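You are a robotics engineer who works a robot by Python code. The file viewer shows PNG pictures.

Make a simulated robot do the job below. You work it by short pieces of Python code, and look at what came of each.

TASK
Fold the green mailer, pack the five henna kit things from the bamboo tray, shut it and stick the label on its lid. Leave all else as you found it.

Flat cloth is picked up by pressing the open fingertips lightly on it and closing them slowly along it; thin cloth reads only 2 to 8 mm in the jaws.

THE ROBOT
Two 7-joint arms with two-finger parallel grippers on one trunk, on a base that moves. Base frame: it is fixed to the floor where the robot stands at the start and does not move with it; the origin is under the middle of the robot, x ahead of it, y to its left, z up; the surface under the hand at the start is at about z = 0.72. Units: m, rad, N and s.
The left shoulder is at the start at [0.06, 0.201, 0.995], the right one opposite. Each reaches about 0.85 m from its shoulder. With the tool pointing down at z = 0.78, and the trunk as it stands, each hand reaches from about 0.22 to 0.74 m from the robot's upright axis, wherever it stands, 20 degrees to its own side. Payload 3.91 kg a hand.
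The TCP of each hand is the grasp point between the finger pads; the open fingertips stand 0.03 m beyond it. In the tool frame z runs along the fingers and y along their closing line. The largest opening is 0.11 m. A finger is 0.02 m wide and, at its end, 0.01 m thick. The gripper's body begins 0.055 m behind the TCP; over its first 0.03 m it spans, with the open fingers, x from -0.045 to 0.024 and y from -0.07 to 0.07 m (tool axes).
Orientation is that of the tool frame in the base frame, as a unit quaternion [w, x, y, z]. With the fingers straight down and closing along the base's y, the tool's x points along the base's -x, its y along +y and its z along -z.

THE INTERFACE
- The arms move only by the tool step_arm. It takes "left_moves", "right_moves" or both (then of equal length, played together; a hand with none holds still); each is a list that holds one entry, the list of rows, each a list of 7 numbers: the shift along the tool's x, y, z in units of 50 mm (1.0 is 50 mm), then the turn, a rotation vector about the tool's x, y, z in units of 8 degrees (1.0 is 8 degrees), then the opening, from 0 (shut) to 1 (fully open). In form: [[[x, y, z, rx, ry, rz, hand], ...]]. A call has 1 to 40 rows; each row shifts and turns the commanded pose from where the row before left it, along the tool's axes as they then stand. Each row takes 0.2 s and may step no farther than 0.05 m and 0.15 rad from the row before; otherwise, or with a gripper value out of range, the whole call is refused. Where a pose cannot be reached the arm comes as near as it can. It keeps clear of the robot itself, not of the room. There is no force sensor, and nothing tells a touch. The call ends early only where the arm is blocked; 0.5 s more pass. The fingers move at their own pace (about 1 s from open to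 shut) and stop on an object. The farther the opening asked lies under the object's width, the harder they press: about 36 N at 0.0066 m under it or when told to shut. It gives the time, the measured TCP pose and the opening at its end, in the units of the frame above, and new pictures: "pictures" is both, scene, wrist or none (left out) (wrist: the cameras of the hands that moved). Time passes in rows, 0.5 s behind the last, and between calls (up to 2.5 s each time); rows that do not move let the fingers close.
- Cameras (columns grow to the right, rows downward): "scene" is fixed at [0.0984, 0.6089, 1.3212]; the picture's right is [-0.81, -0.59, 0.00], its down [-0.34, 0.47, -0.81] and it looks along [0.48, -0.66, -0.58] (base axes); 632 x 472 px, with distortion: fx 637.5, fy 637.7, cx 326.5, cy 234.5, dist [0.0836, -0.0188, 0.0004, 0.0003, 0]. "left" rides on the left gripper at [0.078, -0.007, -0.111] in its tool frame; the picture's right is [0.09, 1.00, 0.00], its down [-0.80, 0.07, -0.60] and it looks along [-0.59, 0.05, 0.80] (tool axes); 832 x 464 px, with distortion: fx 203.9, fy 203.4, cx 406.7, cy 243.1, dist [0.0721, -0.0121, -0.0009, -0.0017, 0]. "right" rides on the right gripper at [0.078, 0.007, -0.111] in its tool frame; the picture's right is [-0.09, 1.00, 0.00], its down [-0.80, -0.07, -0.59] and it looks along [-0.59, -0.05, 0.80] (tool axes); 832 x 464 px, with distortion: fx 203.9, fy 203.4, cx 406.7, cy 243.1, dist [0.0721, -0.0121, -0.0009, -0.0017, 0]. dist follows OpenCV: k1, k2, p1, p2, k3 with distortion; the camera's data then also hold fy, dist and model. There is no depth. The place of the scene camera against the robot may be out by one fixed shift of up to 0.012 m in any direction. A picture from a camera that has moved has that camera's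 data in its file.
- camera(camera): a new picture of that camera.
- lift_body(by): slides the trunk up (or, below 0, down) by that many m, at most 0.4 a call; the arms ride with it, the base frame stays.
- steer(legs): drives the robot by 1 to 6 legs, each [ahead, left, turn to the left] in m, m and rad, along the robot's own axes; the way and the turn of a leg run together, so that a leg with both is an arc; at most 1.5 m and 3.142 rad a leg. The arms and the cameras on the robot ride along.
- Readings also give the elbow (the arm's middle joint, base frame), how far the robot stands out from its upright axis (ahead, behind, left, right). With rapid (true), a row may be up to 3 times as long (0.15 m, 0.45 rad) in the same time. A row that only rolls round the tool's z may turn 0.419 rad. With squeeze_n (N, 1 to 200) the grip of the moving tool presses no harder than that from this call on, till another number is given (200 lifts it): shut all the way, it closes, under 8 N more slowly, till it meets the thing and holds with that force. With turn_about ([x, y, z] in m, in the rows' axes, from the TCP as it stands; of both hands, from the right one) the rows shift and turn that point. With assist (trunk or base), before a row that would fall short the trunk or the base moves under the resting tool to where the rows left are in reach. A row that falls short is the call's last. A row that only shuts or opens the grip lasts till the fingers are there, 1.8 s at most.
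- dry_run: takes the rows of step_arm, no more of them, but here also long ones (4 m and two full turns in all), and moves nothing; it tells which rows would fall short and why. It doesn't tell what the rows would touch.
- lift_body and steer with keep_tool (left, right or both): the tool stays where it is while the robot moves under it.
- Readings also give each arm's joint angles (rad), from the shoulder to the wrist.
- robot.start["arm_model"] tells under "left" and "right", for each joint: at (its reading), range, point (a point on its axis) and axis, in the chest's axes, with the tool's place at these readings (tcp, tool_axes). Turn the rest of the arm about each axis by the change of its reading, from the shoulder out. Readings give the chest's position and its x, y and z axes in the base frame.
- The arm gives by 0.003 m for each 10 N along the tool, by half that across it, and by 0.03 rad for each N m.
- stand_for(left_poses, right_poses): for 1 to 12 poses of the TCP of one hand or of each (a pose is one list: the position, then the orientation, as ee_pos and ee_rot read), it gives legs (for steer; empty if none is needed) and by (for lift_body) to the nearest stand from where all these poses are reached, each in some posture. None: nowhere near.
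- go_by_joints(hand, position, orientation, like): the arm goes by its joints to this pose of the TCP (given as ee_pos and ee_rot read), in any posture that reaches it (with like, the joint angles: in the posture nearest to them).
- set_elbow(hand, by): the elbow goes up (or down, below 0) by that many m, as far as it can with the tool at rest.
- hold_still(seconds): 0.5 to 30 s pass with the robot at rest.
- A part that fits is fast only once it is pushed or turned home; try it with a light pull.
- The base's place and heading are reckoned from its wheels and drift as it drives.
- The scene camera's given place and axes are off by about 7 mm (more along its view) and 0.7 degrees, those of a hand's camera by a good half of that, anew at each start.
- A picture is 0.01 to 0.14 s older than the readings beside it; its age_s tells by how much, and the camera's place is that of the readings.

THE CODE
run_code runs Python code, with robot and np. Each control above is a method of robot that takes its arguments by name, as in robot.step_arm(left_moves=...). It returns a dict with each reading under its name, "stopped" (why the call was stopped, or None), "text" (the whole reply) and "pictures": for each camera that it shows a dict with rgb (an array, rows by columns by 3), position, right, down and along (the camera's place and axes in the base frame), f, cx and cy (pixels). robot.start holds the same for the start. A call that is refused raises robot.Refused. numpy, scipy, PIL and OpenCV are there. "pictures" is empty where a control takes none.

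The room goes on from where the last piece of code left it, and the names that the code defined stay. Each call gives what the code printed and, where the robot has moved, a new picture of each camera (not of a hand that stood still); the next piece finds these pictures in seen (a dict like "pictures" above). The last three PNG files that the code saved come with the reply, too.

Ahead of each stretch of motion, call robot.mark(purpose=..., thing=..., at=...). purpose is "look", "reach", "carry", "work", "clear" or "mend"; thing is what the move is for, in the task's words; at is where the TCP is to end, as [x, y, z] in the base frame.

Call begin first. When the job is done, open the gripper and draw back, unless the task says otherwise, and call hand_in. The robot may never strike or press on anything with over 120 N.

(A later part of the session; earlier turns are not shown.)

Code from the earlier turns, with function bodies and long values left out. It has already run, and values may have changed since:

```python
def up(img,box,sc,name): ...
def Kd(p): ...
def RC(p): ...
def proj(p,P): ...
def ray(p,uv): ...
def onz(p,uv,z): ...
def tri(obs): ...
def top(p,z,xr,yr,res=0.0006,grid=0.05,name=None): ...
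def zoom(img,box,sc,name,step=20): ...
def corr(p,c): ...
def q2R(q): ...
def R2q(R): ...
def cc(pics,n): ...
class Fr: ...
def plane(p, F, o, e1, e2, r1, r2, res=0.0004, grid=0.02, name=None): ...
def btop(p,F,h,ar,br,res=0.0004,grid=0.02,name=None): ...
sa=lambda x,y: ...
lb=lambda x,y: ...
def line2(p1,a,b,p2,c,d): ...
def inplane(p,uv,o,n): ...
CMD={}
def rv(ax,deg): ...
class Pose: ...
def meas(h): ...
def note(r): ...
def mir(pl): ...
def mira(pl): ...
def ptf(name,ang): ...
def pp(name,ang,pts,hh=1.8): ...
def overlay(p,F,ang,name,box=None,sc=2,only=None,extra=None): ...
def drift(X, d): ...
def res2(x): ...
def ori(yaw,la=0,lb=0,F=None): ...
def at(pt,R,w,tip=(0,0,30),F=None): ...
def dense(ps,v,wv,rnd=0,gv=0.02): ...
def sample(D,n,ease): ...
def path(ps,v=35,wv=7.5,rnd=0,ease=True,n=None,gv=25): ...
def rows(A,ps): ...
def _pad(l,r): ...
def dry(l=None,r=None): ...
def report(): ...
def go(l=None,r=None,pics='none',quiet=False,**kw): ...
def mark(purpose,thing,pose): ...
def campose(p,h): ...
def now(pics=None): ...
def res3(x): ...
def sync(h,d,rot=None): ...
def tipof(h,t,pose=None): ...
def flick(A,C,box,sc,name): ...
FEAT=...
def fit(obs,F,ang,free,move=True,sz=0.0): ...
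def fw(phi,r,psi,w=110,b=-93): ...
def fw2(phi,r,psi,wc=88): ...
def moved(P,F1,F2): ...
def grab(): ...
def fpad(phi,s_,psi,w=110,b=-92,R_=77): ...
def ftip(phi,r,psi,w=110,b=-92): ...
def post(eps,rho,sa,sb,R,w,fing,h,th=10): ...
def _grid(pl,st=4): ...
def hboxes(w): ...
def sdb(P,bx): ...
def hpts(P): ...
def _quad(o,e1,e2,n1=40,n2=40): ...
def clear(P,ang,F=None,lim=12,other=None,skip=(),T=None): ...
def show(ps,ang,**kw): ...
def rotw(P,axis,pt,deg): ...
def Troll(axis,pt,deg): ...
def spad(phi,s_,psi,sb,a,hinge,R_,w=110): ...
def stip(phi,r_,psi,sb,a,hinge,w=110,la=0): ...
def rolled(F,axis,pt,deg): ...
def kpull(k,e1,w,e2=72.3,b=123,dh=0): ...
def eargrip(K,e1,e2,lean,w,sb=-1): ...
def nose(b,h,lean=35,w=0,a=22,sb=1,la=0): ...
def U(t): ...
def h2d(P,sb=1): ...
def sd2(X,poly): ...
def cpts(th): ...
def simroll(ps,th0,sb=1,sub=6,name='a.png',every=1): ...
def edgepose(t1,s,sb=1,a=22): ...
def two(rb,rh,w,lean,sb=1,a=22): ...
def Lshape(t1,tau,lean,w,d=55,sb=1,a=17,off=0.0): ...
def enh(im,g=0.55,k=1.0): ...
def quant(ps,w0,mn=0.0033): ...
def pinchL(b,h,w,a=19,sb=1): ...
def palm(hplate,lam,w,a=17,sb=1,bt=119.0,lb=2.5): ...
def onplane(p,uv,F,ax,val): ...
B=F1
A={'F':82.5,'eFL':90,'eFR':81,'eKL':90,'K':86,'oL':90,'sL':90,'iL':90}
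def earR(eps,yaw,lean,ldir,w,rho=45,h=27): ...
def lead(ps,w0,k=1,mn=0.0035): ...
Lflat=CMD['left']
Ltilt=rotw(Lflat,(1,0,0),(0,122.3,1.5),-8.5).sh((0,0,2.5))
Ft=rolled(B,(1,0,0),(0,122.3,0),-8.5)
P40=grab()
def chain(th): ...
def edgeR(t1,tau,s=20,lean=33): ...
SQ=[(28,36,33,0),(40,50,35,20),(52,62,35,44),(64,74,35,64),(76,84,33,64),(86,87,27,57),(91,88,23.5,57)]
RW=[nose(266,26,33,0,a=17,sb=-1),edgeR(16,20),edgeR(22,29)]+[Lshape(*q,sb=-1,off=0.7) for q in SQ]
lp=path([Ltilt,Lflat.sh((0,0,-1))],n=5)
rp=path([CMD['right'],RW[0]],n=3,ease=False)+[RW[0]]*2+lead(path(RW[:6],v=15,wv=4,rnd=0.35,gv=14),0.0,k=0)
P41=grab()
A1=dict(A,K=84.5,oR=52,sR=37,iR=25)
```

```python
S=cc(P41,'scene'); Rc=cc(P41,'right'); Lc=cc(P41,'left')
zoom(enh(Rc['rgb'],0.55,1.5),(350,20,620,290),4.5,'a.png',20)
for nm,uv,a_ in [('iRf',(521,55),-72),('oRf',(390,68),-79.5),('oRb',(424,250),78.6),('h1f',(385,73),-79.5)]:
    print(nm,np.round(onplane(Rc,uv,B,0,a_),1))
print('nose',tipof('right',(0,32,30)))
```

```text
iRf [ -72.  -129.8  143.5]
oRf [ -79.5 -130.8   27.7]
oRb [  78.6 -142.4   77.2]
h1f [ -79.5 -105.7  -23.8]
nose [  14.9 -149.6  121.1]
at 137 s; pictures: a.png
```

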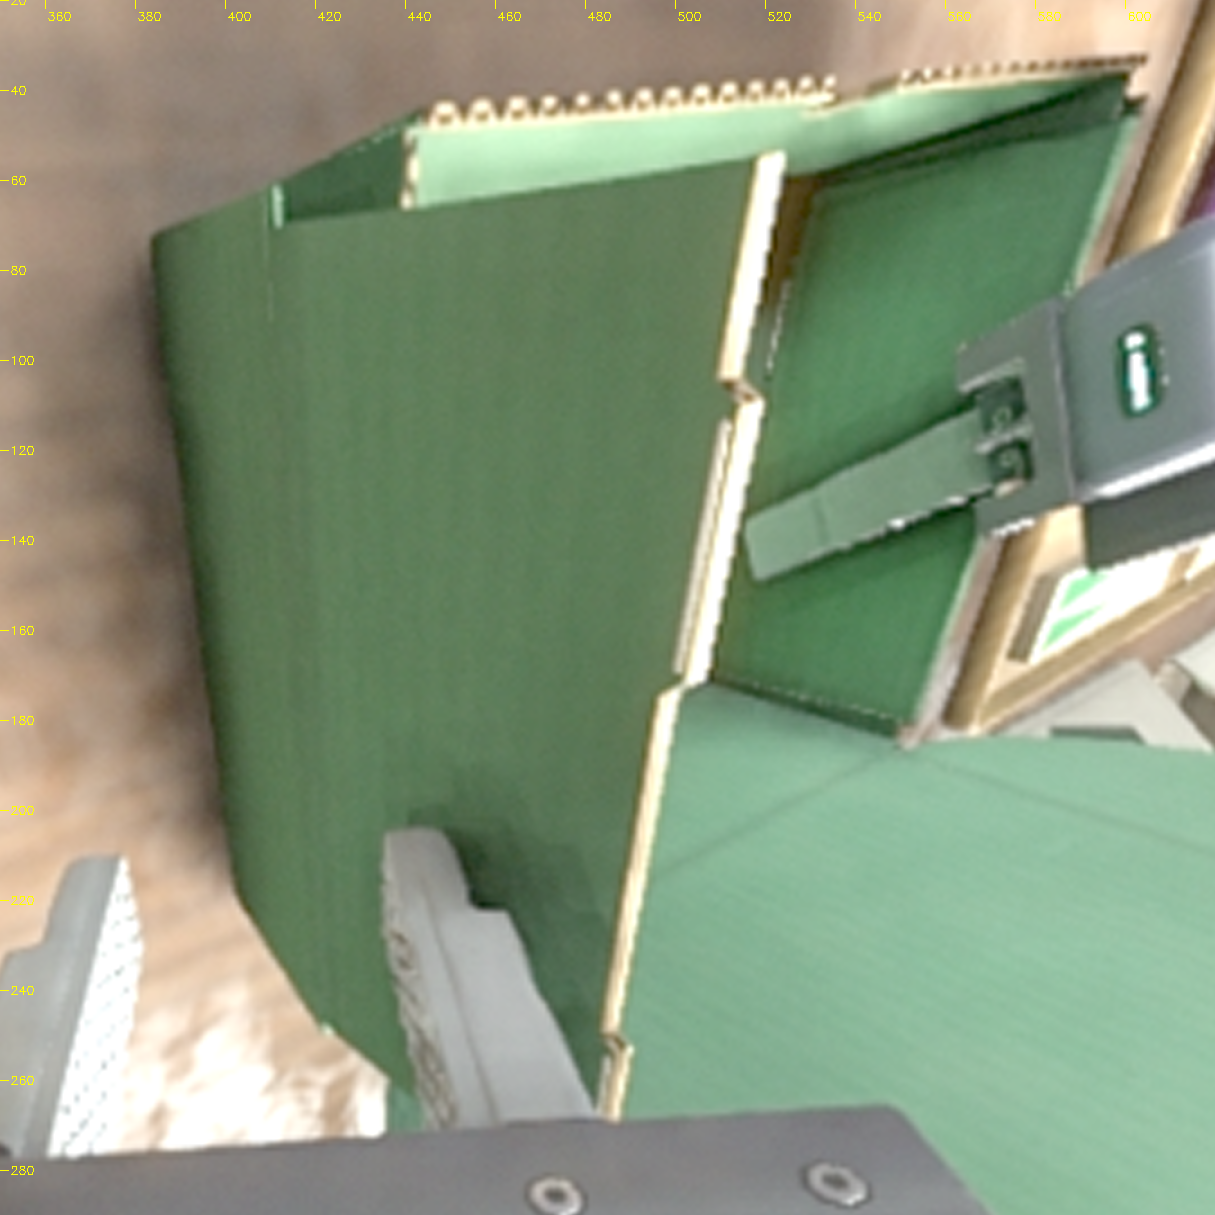

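```python
FEAT['oRb2']=('oR',(78.6,-199.8))
obs=[(Rc,'iRf',(520.5,54)),(Rc,('oR',(-79.5,-199.8)),(411.5,61)),(Rc,'oRb2',(422.5,248)),(Rc,('base',(-79.5,-122)),(384,72)),(Rc,('base',(79,-122)),(402,218)),(Rc,'fwR',(441,45)),(Rc,'fTL',(603,33)),(S,('base',(-79.5,121)),(522.5,362.5)),(S,('base',(79.5,121)),(433,301)),(S,'dL1',(404.5,191)),(Rc,('iR',(-28,-284.5)),(505,171)),(Rc,('iR',(28,-284.5)),(488,253))]
F1,a1=fit(obs,B,dict(A,K=84.5,oR=68,sR=20,iR=10),['oR','sR','iR','F','K'])
c=chain([a1['oR'],a1['sR'],a1['iR']]); nz=F1.l(meas('right').pt(np.array([0,32,30])/1000))*1000; v=np.array([-nz[1],nz[2]])-c[2]; ph=a1['oR']+a1['sR']+a1['iR']
print(np.round(nz,1),'d',round(v@U(ph),1),'off',round(v@U(ph-90),1),'phi',round(ph,1))
```

```text
shift [-0.16 -0.79  0.34 -0.  ] {'F': 83.4, 'eFL': 90.0, 'eFR': 81.0, 'eKL': 90.0, 'K': 83.5, 'oL': 90.0, 'sL': 90.0, 'iL': 90.0, 'eKR': 82.0, 'oR': 72.2, 'sR': -36.0, 'iR': 53.8} res [0.7 0.4 3.1 1.4 2.1 1.6 3.1 1.7 1.7 0.6 1.2 0.1]
[  14.2 -148.9  121.1] d 39.8 off -1.3 phi 90.1
at 137 s; pictures: none, as the robot has not moved
```

```python
SQ=[(81,24,35,50,46),(90,30,35,60,52),(90.5,50,35,64,55),(90.5,68,32,64,55),(91,80,27,57,55),(91.5,88,23.5,57,55)]
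RW=[CMD['right']]+[Lshape(*q,sb=-1,off=0.7) for q in SQ]
for P,q in zip(RW[1:],SQ):
    t1,ta=q[:2]; lpad=tipof('right',(0,-P.w*500,30),P); v=np.array([-lpad[1],lpad[2]])-np.array([121,2.7])
    print(q,'nose',tipof('right',(0,P.w*500+10,30),P),'outer pad along/off',np.round([v@U(t1),v@U(t1-90)],1),clear(P,dict(A,K=84,eKR=90,eFR=90,oR=t1,sR=ta*.6,iR=ta*.4),lim=10,other=Lflat))
rp=lead(path(RW,v=13,wv=4,rnd=0.3,gv=12),0.044); print([round(p.w*1000) for p in rp])
mark('work','right side wall of the green mailer',rp[-1])
go(None,rp)
m=meas('right'); print('pads',tipof('right',(0,m.w*500,30)),tipof('right',(0,-m.w*500,30)))
P42=grab()
A1=dict(A,K=84,F=83,oR=90,sR=53,iR=35,eKR=90,eFR=90)
Rc=cc(P42,'right'); overlay(dict(Rc,rgb=enh(Rc['rgb'],0.6,1.3)),B,A1,'r.png',box=(280,0,640,300),sc=4);
```

```text
(81, 24, 35, 50, 46) nose [  17.  -121.5  131.3] outer pad along/off [100.8  34.3] iR/tip+ 2.1
(90, 30, 35, 60, 52) nose [ 17.  -93.7 132.8] outer pad along/off [89.9 30. ] iR/tip+ 2.7
(90.5, 50, 35, 64, 55) nose [ 17.  -75.1 122.4] outer pad along/off [77.1 15.4] iR/tip+ 2.6
(90.5, 68, 32, 64, 55) nose [ 17.  -66.  108.6] outer pad along/off [66.6  8.4] oR/tip- 9.3; iR/tip+ 2.8
(91, 80, 27, 57, 55) nose [ 17.  -61.6  97.9] outer pad along/off [64.7  1.4] eKR/tip- 3.6; oR/tip- 2.2; sR/tip- 7.8; iR/tip+ 3.0
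(91.5, 88, 23.5, 57, 55) nose [ 17.  -59.6  90.2] outer pad along/off [60.8  1.7] eKR/tip- 3.4; oR/tip- 2.5; sR/tip- 9.2; iR/tip+ 2.7
[48, 48, 57, 57, 62, 62, 62, 57, 57, 57, 57]
t 139.2 rows 11
left tcp [ 10.5 117.5  42.3] err [0.7 0.2 3.9] rot err [0.04 0.19 0.4 ] w 9.2/0.0 [-0.918, 1.005, -0.675, 2.243, 0.065, -0.213, 0.536]
right tcp [  17.3 -108.2  103.4] err [ 0.3 -1.3  1. ] rot err [-0.1  -0.06 -0.  ] w 57.3/57.0 [-0.464, 0.747, -0.604, 1.866, 0.667, 0.785, -0.621]
pads [ 17.3 -70.   87.2] [  17.3 -122.6   64.4]
at 139 s; pictures: scene, right, r.png
```

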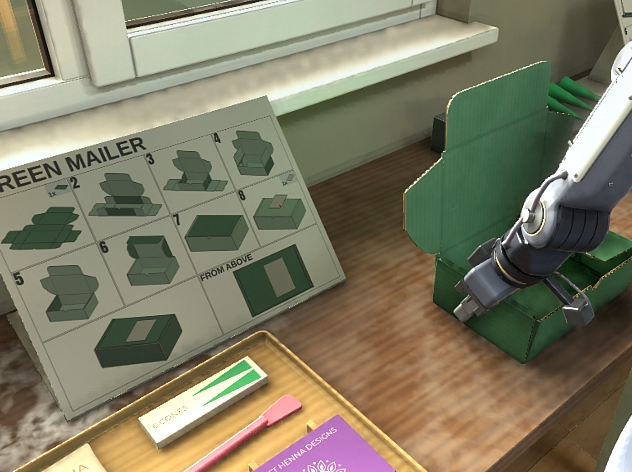

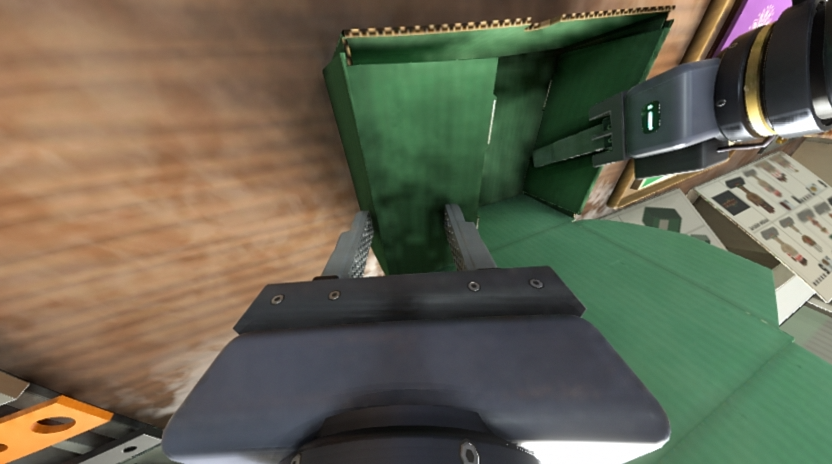

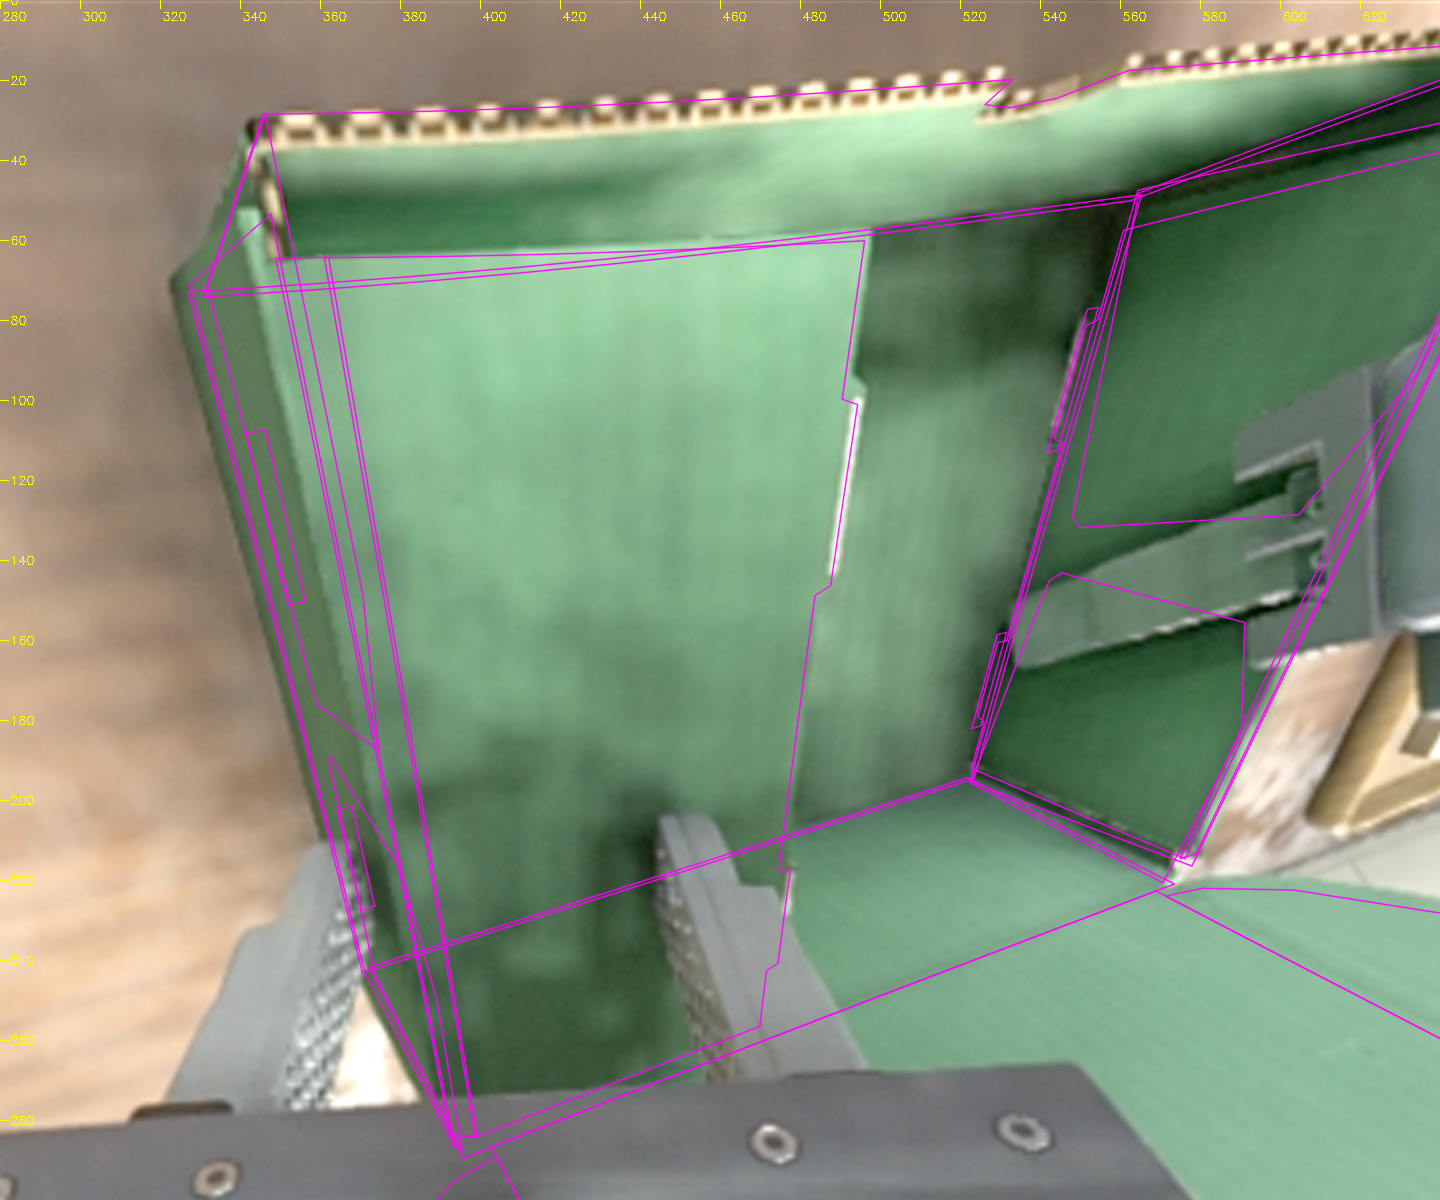

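```python
def twoF(rb,rh,w,lean,lam,sb=-1,a=7):
    R=ori(0,-lam,0); R=B.R@rv((1,0,0),-sb*lean)@B.R.T@R
    return at((a,sb*rb,rh),R,w,tip=(10,-sb*w/2,30))
RW=[CMD['right'],twoF(71.6,70.5,52,14,0),twoF(77.4,57.7,45.2,9,3)]
rp=path(RW,n=5,v=100,wv=50,gv=100,ease=False)
for P,w in zip(rp,(53.3,53.3,49.3,45.2,45.2)): P.w=w/1000
RW2=[RW[-1],twoF(86.3,47.8,35.9,6,11),twoF(96.3,41.6,25.7,3,19),twoF(104.5,37,17.5,0,27)]
rp2=lead(path(RW2,v=14,wv=4.5,gv=5,rnd=0.3),0.0452)
print([round(p.w*1000,1) for p in rp2])
dry(None,rp+rp2)
for P in RW2: print(clear(P,dict(A,K=84,eKR=90,eFR=90,oR=90,sR=90,iR=60),skip=('iR','oR','sR','eKR','eFR'),lim=15,other=Lflat))
mark('work','right side wall of the green mailer',rp2[-1])
r=go(None,rp)
e=(meas('right').p-CMD['right'].p)
if not r['stopped'] and np.linalg.norm(e)<0.005: go(None,rp2)
m=meas('right'); print('pads',tipof('right',(10,m.w*500,30)),tipof('right',(10,-m.w*500,30)))
P43=grab()
zoom(enh(P43['right']['rgb'],0.55,1.3),(280,0,640,300),4,'r.png',20);
```

```text
[39.6, 35.2, 30.8, 26.3, 22.4, 22.4, 17.5, 17.5]
dry(13 rows): every row is in reach




t 140.6 rows 5
left tcp [ 10.5 117.6  42.1] err [0.6 0.3 3.7] rot err [0.15 0.23 0.44] w 9.2/0.0 [-0.92, 1.004, -0.677, 2.241, 0.065, -0.206, 0.536]
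right tcp [  16.1 -103.7   86.1] err [0.7 0.8 1.8] rot err [0.26 0.23 0.06] w 45.2/45.2 [-0.688, 0.833, -0.733, 1.913, 0.588, 0.621, -0.452]
t 142.7 rows 8
left tcp [ 10.5 117.8  42.1] err [0.6 0.5 3.7] rot err [0.04 0.22 0.41] w 9.2/0.0 [-0.92, 1.005, -0.675, 2.241, 0.065, -0.208, 0.536]
right tcp [   3.5 -112.5   72.9] err [1.2 0.7 4.6] rot err [ 0.76 -0.42  0.21] w 19.8/17.5 [-0.468, 0.703, -0.323, 2.253, 0.688, -0.255, -0.63]
pads [   8.4 -102.2   41.8] [   8.5 -122.    41.5]
at 143 s; pictures: scene, right, r.png
```

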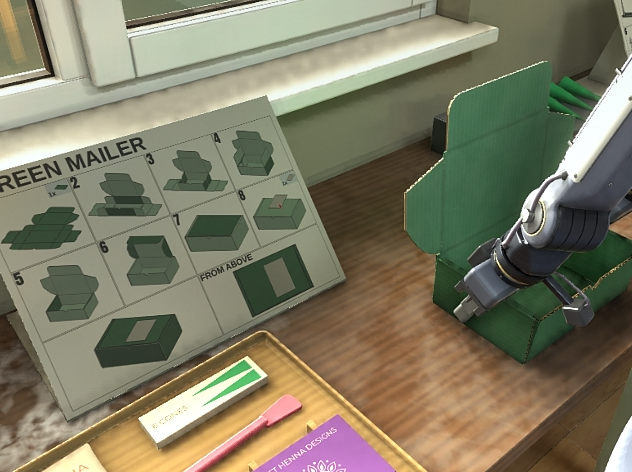

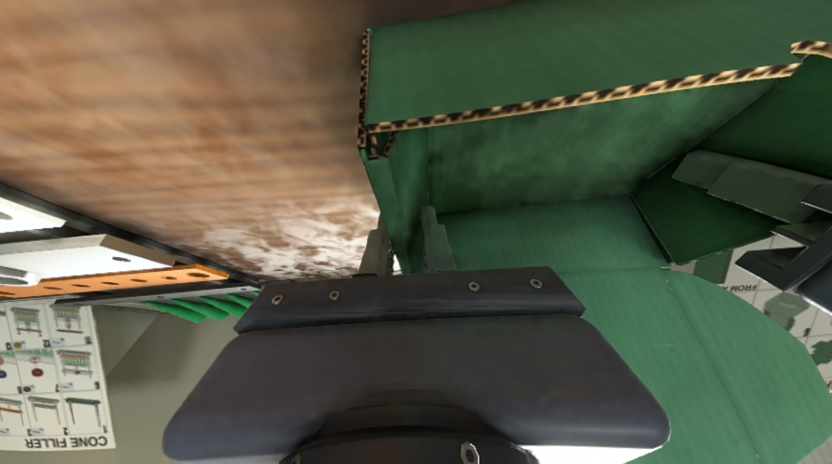

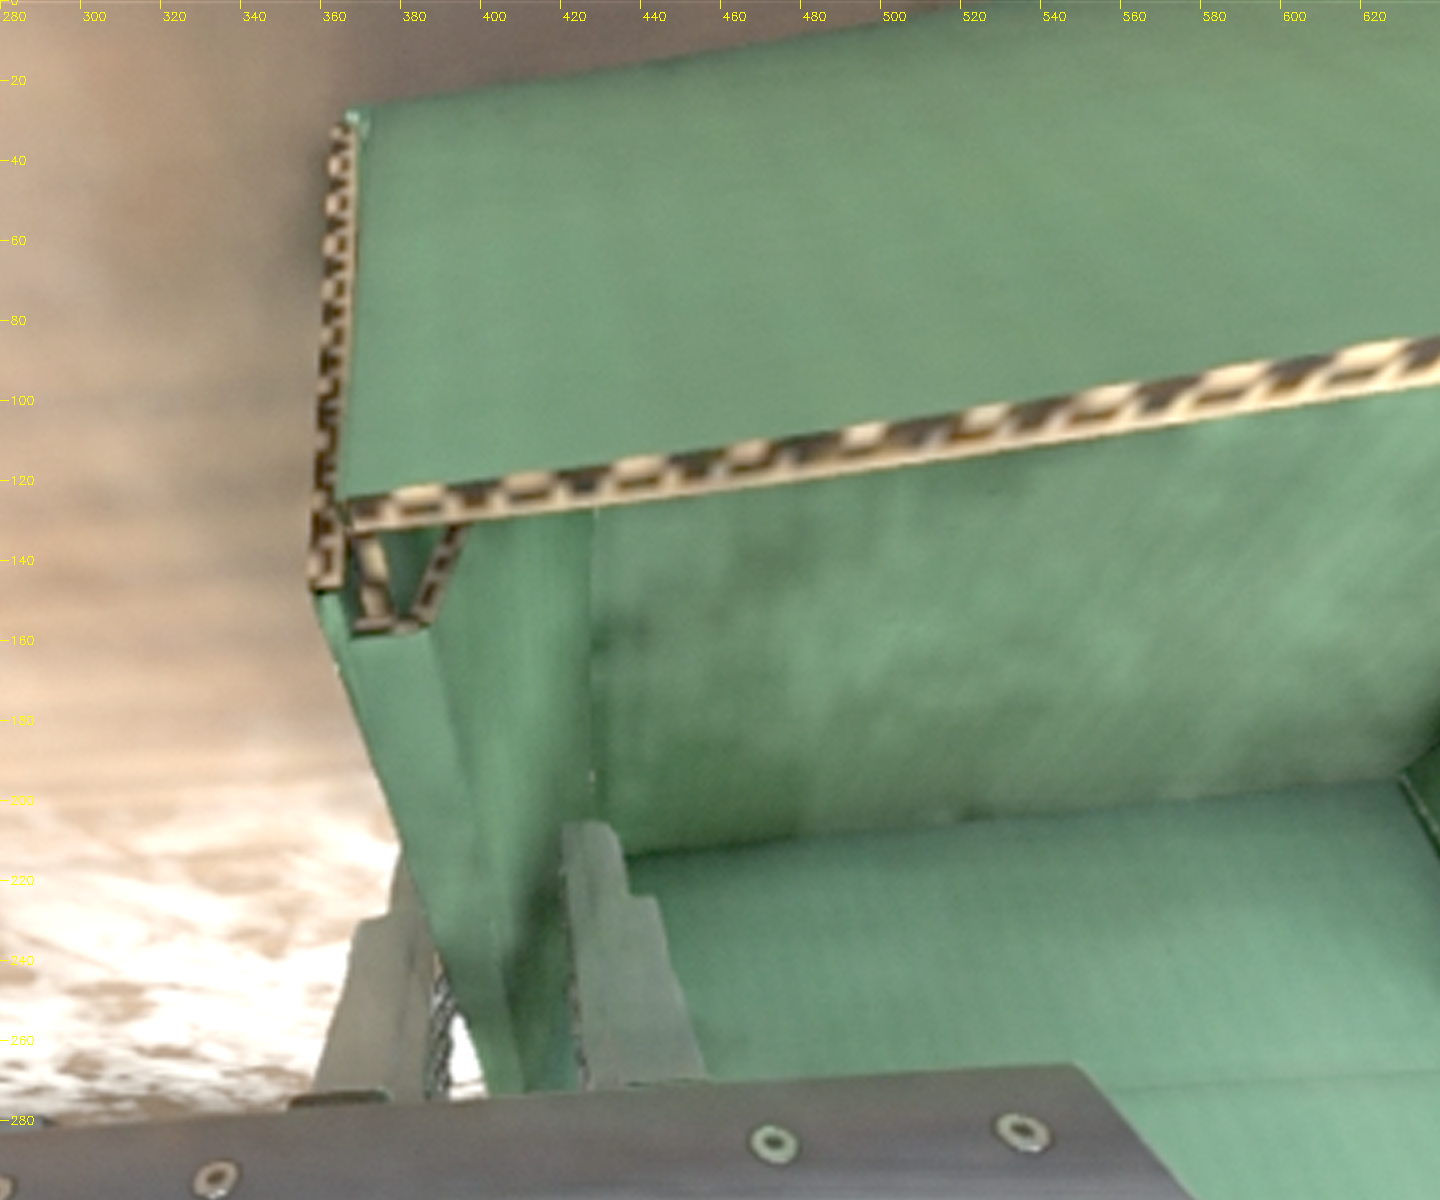

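```python
kw=dict(a=17,sb=-1)
h0=tipof('right',(24,0,-55))[2]; print(h0)
rp=[palm(h0,27,13,bt=115.5,lb=0,**kw),palm(h0,27,0,bt=117.8,lb=0.5,**kw),palm(h0,27,0,bt=118.3,lb=1.5,**kw),palm(h0,27,0,bt=118.5,lb=2,**kw)]
mark('work','tabs of the right side wall',palm(81,27,0,bt=120.5,lb=5,**kw))
go(None,rp)
P44=grab()
zoom(enh(P44['right']['rgb'],0.55,1.3),(330,100,470,290),6,'a.png',20)
rp=[CMD['right']]+path([CMD['right'],palm(90,27,0,bt=120,lb=4.5,**kw),palm(71,27,0,bt=120.8,lb=5.5,**kw)],v=7,ease=False); rp+=[rp[-1]]
go(None,rp,squeeze_n=8)
print('plate',tipof('right',(24,0,-55)),'tip',tipof('right',(10,0,30)))
P45=grab()
zoom(enh(P45['right']['rgb'],0.55,1.3),(330,100,470,290),6,'b.png',20);
```

```text
110.6
t 144.5 rows 4
left tcp [ 10.6 117.7  42. ] err [0.7 0.4 3.6] rot err [0.07 0.2  0.29] w 9.2/0.0 [-0.916, 1.004, -0.675, 2.241, 0.063, -0.209, 0.534]
right tcp [   2.4 -116.6   76.2] err [-1.   1.   3.6] rot err [ 1.14 -0.25  0.42] w 8.7/0.0 [-0.52, 0.707, -0.379, 2.251, 0.719, -0.237, -0.654]
t 146.5 rows 8
left tcp [ 10.5 117.8  42. ] err [0.6 0.5 3.6] rot err [0.15 0.23 0.44] w 9.2/0.0 [-0.916, 1.007, -0.675, 2.238, 0.063, -0.206, 0.534]
right tcp [   3.3 -115.6   42.1] err [-0.1  2.6  9. ] rot err [1.05 0.71 0.49] w 13.5/0.0 [-0.489, 0.836, -0.346, 2.222, 0.696, -0.325, -0.62]
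plate [ -42.6 -113.    80.6] tip [   7.6 -118.    10.8]
at 147 s; pictures: scene, right, a.png, b.png
```

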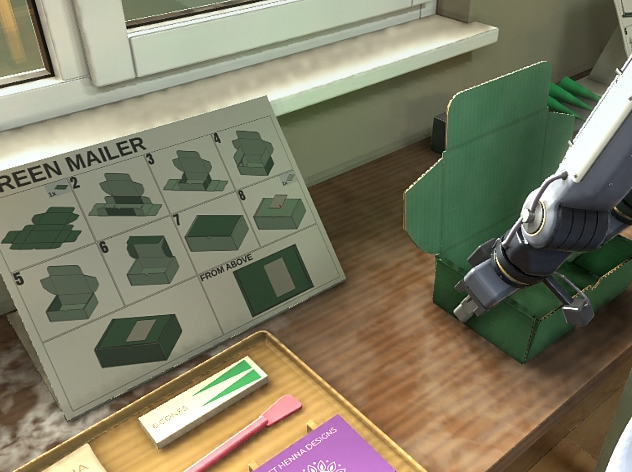

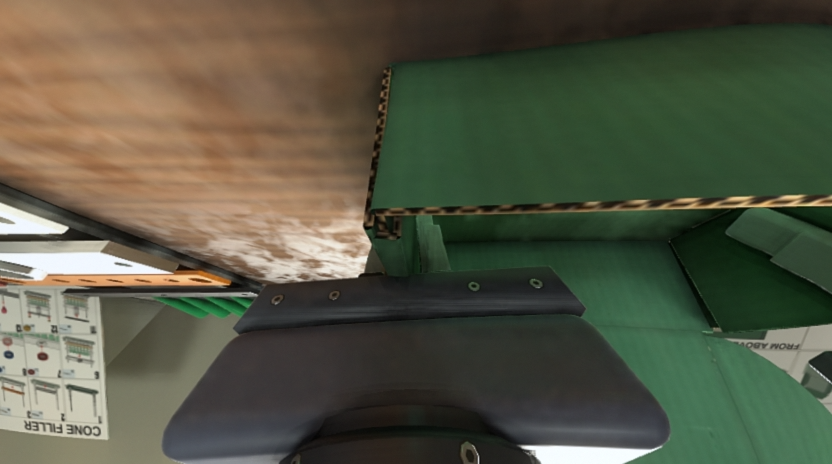

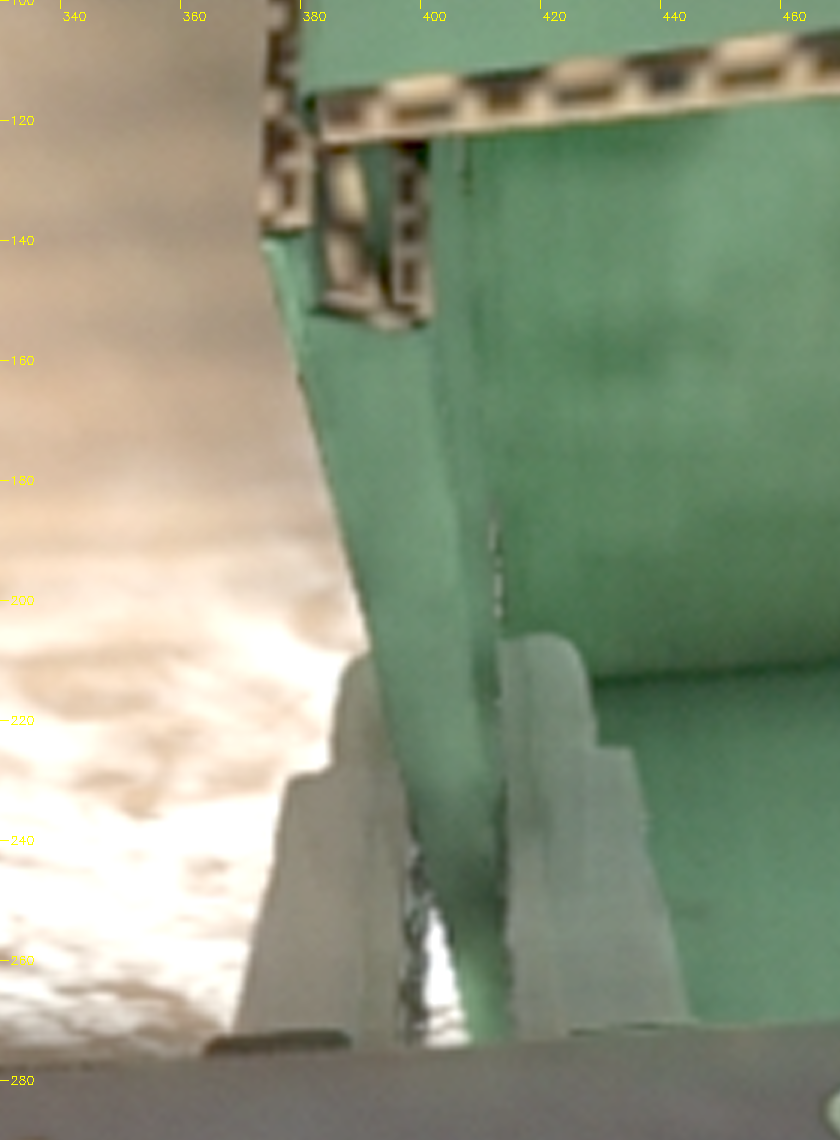

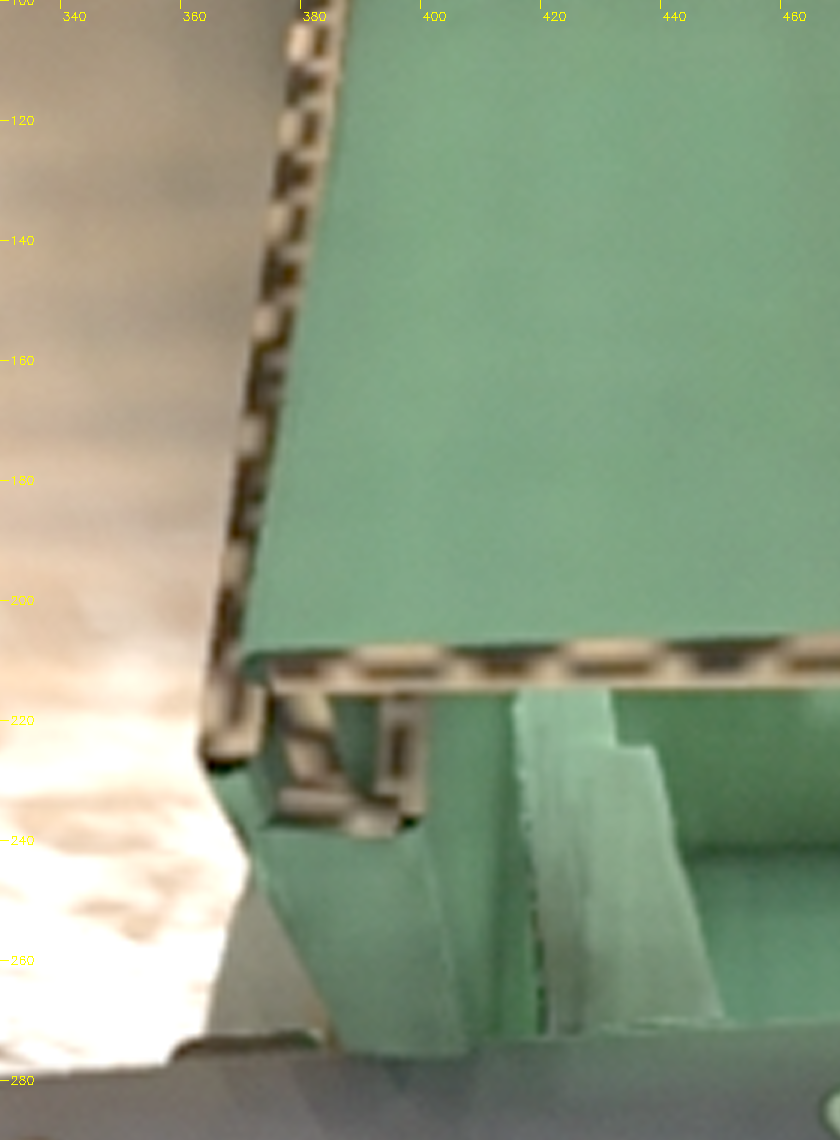

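```python
Lq=palm(68,27,0,a=23.5,bt=120.8,lb=5.5); Rq=palm(67.5,27,0,bt=120.5,lb=6,**kw)
lp=path([CMD['left'],palm(76,27,0,a=23.5,bt=120.3,lb=5),Lq],n=5,ease=False)+[Lq]*2
rp=path([CMD['right'],Rq],n=5,ease=False)+[Rq]*2
mark('work','tabs of both side walls',Rq)
go(lp,rp,squeeze_n=6)
for h in('left','right'): print(h,'plate',tipof(h,(24,0,-55)),'tip',tipof(h,(10,0,30)))
P46=grab()
zoom(enh(P46['right']['rgb'],0.55,1.3),(340,180,440,280),9,'b.png',10);zoom(enh(P46['left']['rgb'],0.55,1.3),(380,160,480,260),9,'a.png',10)
zoom(enh(P46['scene']['rgb'],0.55,1.3),(520,200,632,330),8,'c.png',10);
```

```text
t 148.1 rows 7
left tcp [  8.3 117.9  40.3] err [-1.6 -0.3 10.2] rot err [-1.81  0.52 -0.6 ] w 12.1/0.0 [-0.969, 1.052, -0.709, 2.215, 0.084, -0.157, 0.522]
right tcp [   3.9 -116.9   40.6] err [ 0.5  0.8 11. ] rot err [1.57 1.2  0.6 ] w 13.5/0.0 [-0.492, 0.841, -0.353, 2.213, 0.705, -0.311, -0.627]
left plate [-37.8 116.   78.7] tip [ 12.7 119.9   9. ]
right plate [ -41.7 -114.4   79.5] tip [   8.  -119.2    9.3]
at 148 s; pictures: scene, left, b.png, a.png, c.png
```

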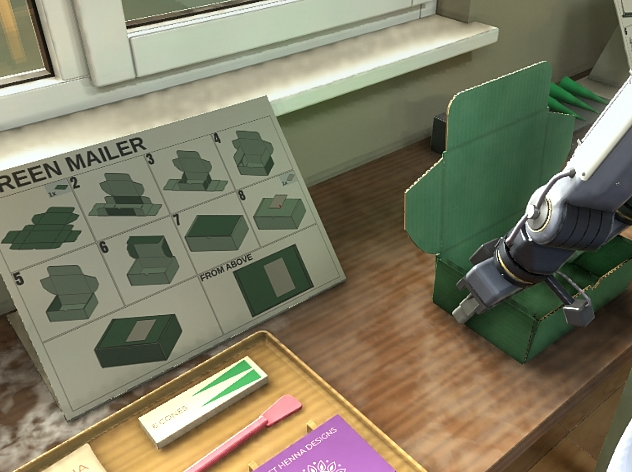

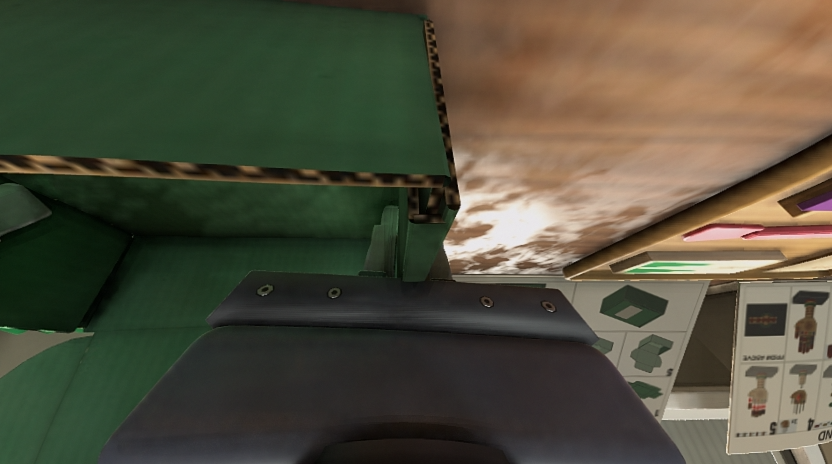

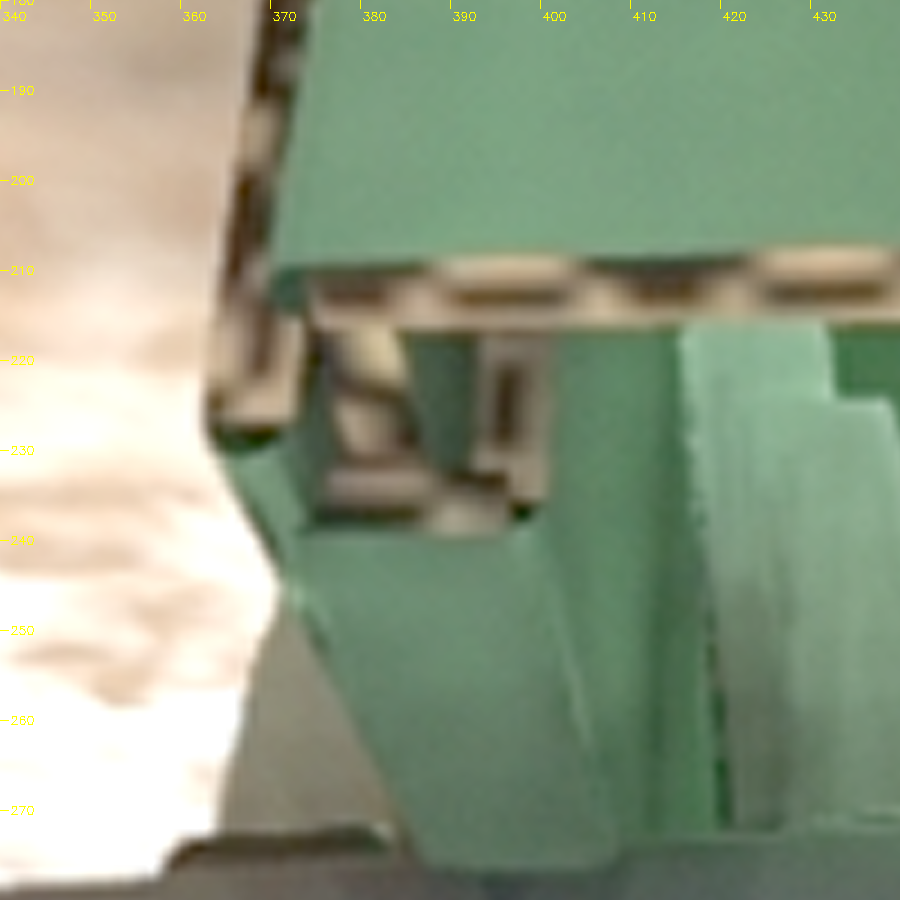

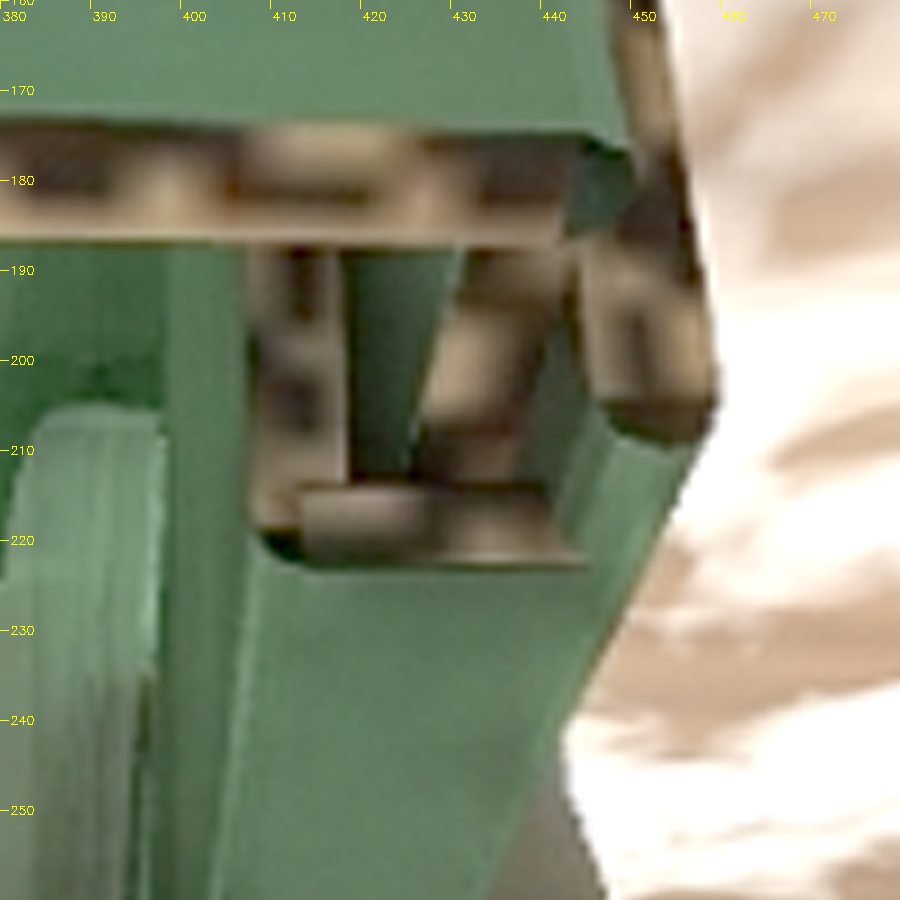

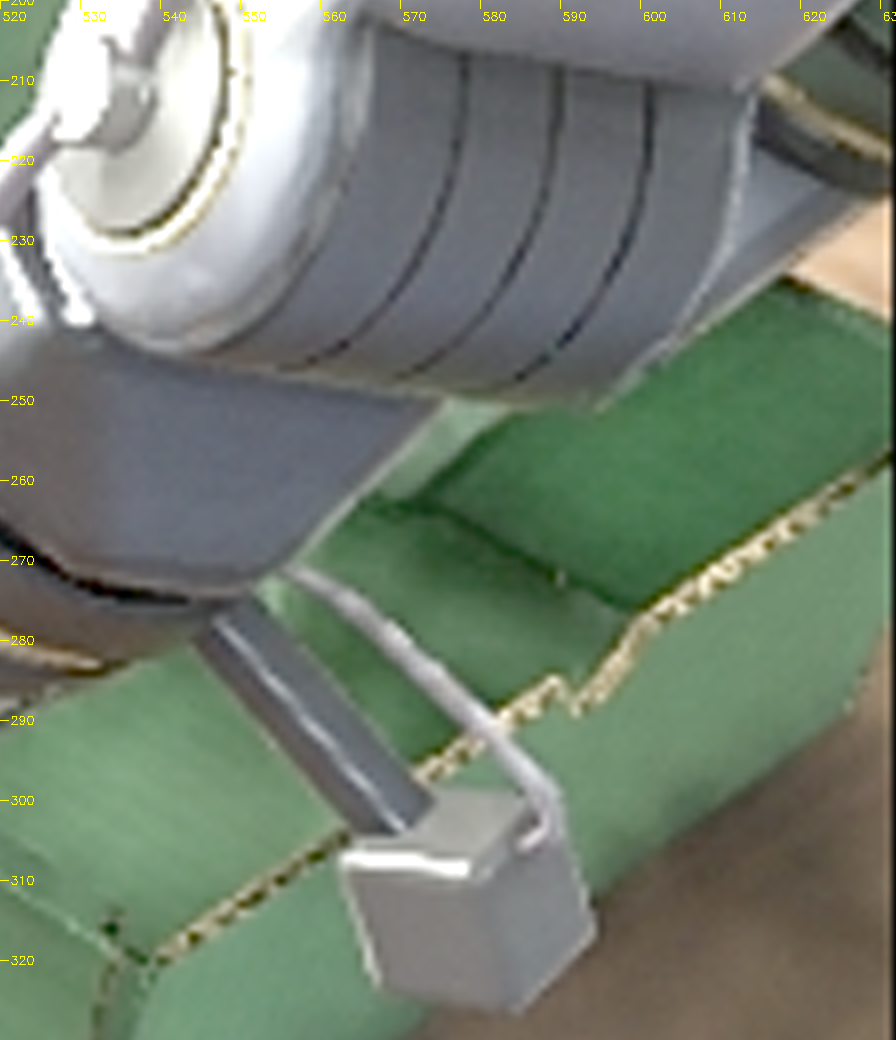

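```python
A={'F':83.5,'K':84,'eFL':90,'eFR':90,'eKL':90,'eKR':90,'oL':90,'sL':90,'iL':90,'oR':90,'sR':90,'iR':90}
def openup(h,sb,a):
    m=meas(h); P=palm(88,27,28,a=a,sb=sb,bt=118.5,lb=1.5); return [Pose(m.p-np.array([0,0,0.002]),m.R,0.028),P]
l0=openup('left',1,23.5); r0=openup('right',-1,17)
LW=[l0[-1],palm(172,27,36,a=15,sb=1,bt=118,lb=0),at((-5,230,150),ori(0,-12,0),70),at((-10,510,175),ori(0,0,0),110)]
RW=[r0[-1],palm(172,27,36,a=10,sb=-1,bt=118,lb=0),at((5,-250,160),ori(0,-5,0),40)]
lp=l0+lead(path(LW,v=42,wv=7,rnd=0.5),0.028,k=0); rp=r0+lead(path(RW,v=30,wv=6,rnd=0.5),0.028,k=0)
for i,P in enumerate(lp): print(i,np.round(B.l(P.p)*1000),clear(P,A,lim=8),'|',clear(rp[min(i,len(rp)-1)],A,lim=8))
dry(lp,rp)
mark('reach','henna kit things on the bamboo tray',lp[-1])
go(lp,rp,squeeze_n=200)
P47=grab()
zoom(P47['left']['rgb'],(0,0,832,464),1.8,'a.png',40); zoom(enh(P47['scene']['rgb'],0.6,1.2),(400,180,632,380),6,'b.png',20); zoom(enh(P47['right']['rgb'],0.6,1.3),(400,0,760,260),4,'c.png',20);
```

```text
0 [  8. 118.  38.] base/tip- 5.1; eFL/body -1.3; oL/body -2.3; sL/body -3.3; iL/body -3.0; table 4.0 | base/tip+ 4.9; eFR/body -0.4; oR/body -1.8; sR/body -2.7; iR/body -1.9; table 3.9
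1 [ 10. 118.  50.] oL/body 7.3; sL/body 6.8; iL/body 7.1 | oR/body 7.2; sR/body 6.8; iR/body 7.0
2 [  8. 118.  65.]  | 
3 [  5. 118.  99.]  | 
4 [  1. 130. 134.]  | 
5 [ -4. 163. 152.]  | 
6 [ -8. 198. 166.]  | 
7 [-11. 234. 178.]  | 
8 [-11. 272. 183.]  | 
9 [-11. 310. 187.]  | 
10 [-11. 348. 190.]  | 
11 [-11. 386. 194.]  | 
12 [-10. 424. 197.]  | 
13 [-10. 462. 201.]  | 
14 [-10. 495. 204.]  | 
15 [-10. 510. 205.]  | 
dry(16 rows): every row is in reach
t 152.3 rows 16
left tcp [-12.  511.6 203.6] err [-2.   1.6 -1.4] rot err [ 0.13 -0.1   0.31] w 110.1/110.0 [-0.119, 0.328, -0.979, 1.702, 0.035, 0.991, -0.712]
right tcp [   0.9 -248.9  189. ] err [-1.5  1.1 -0.9] rot err [-0.03 -0.2  -0.04] w 39.5/40.0 [-0.853, 0.679, -1.271, 1.881, 0.457, 0.867, -0.658]
at 152 s; pictures: scene, right, left, a.png, b.png, c.png
```

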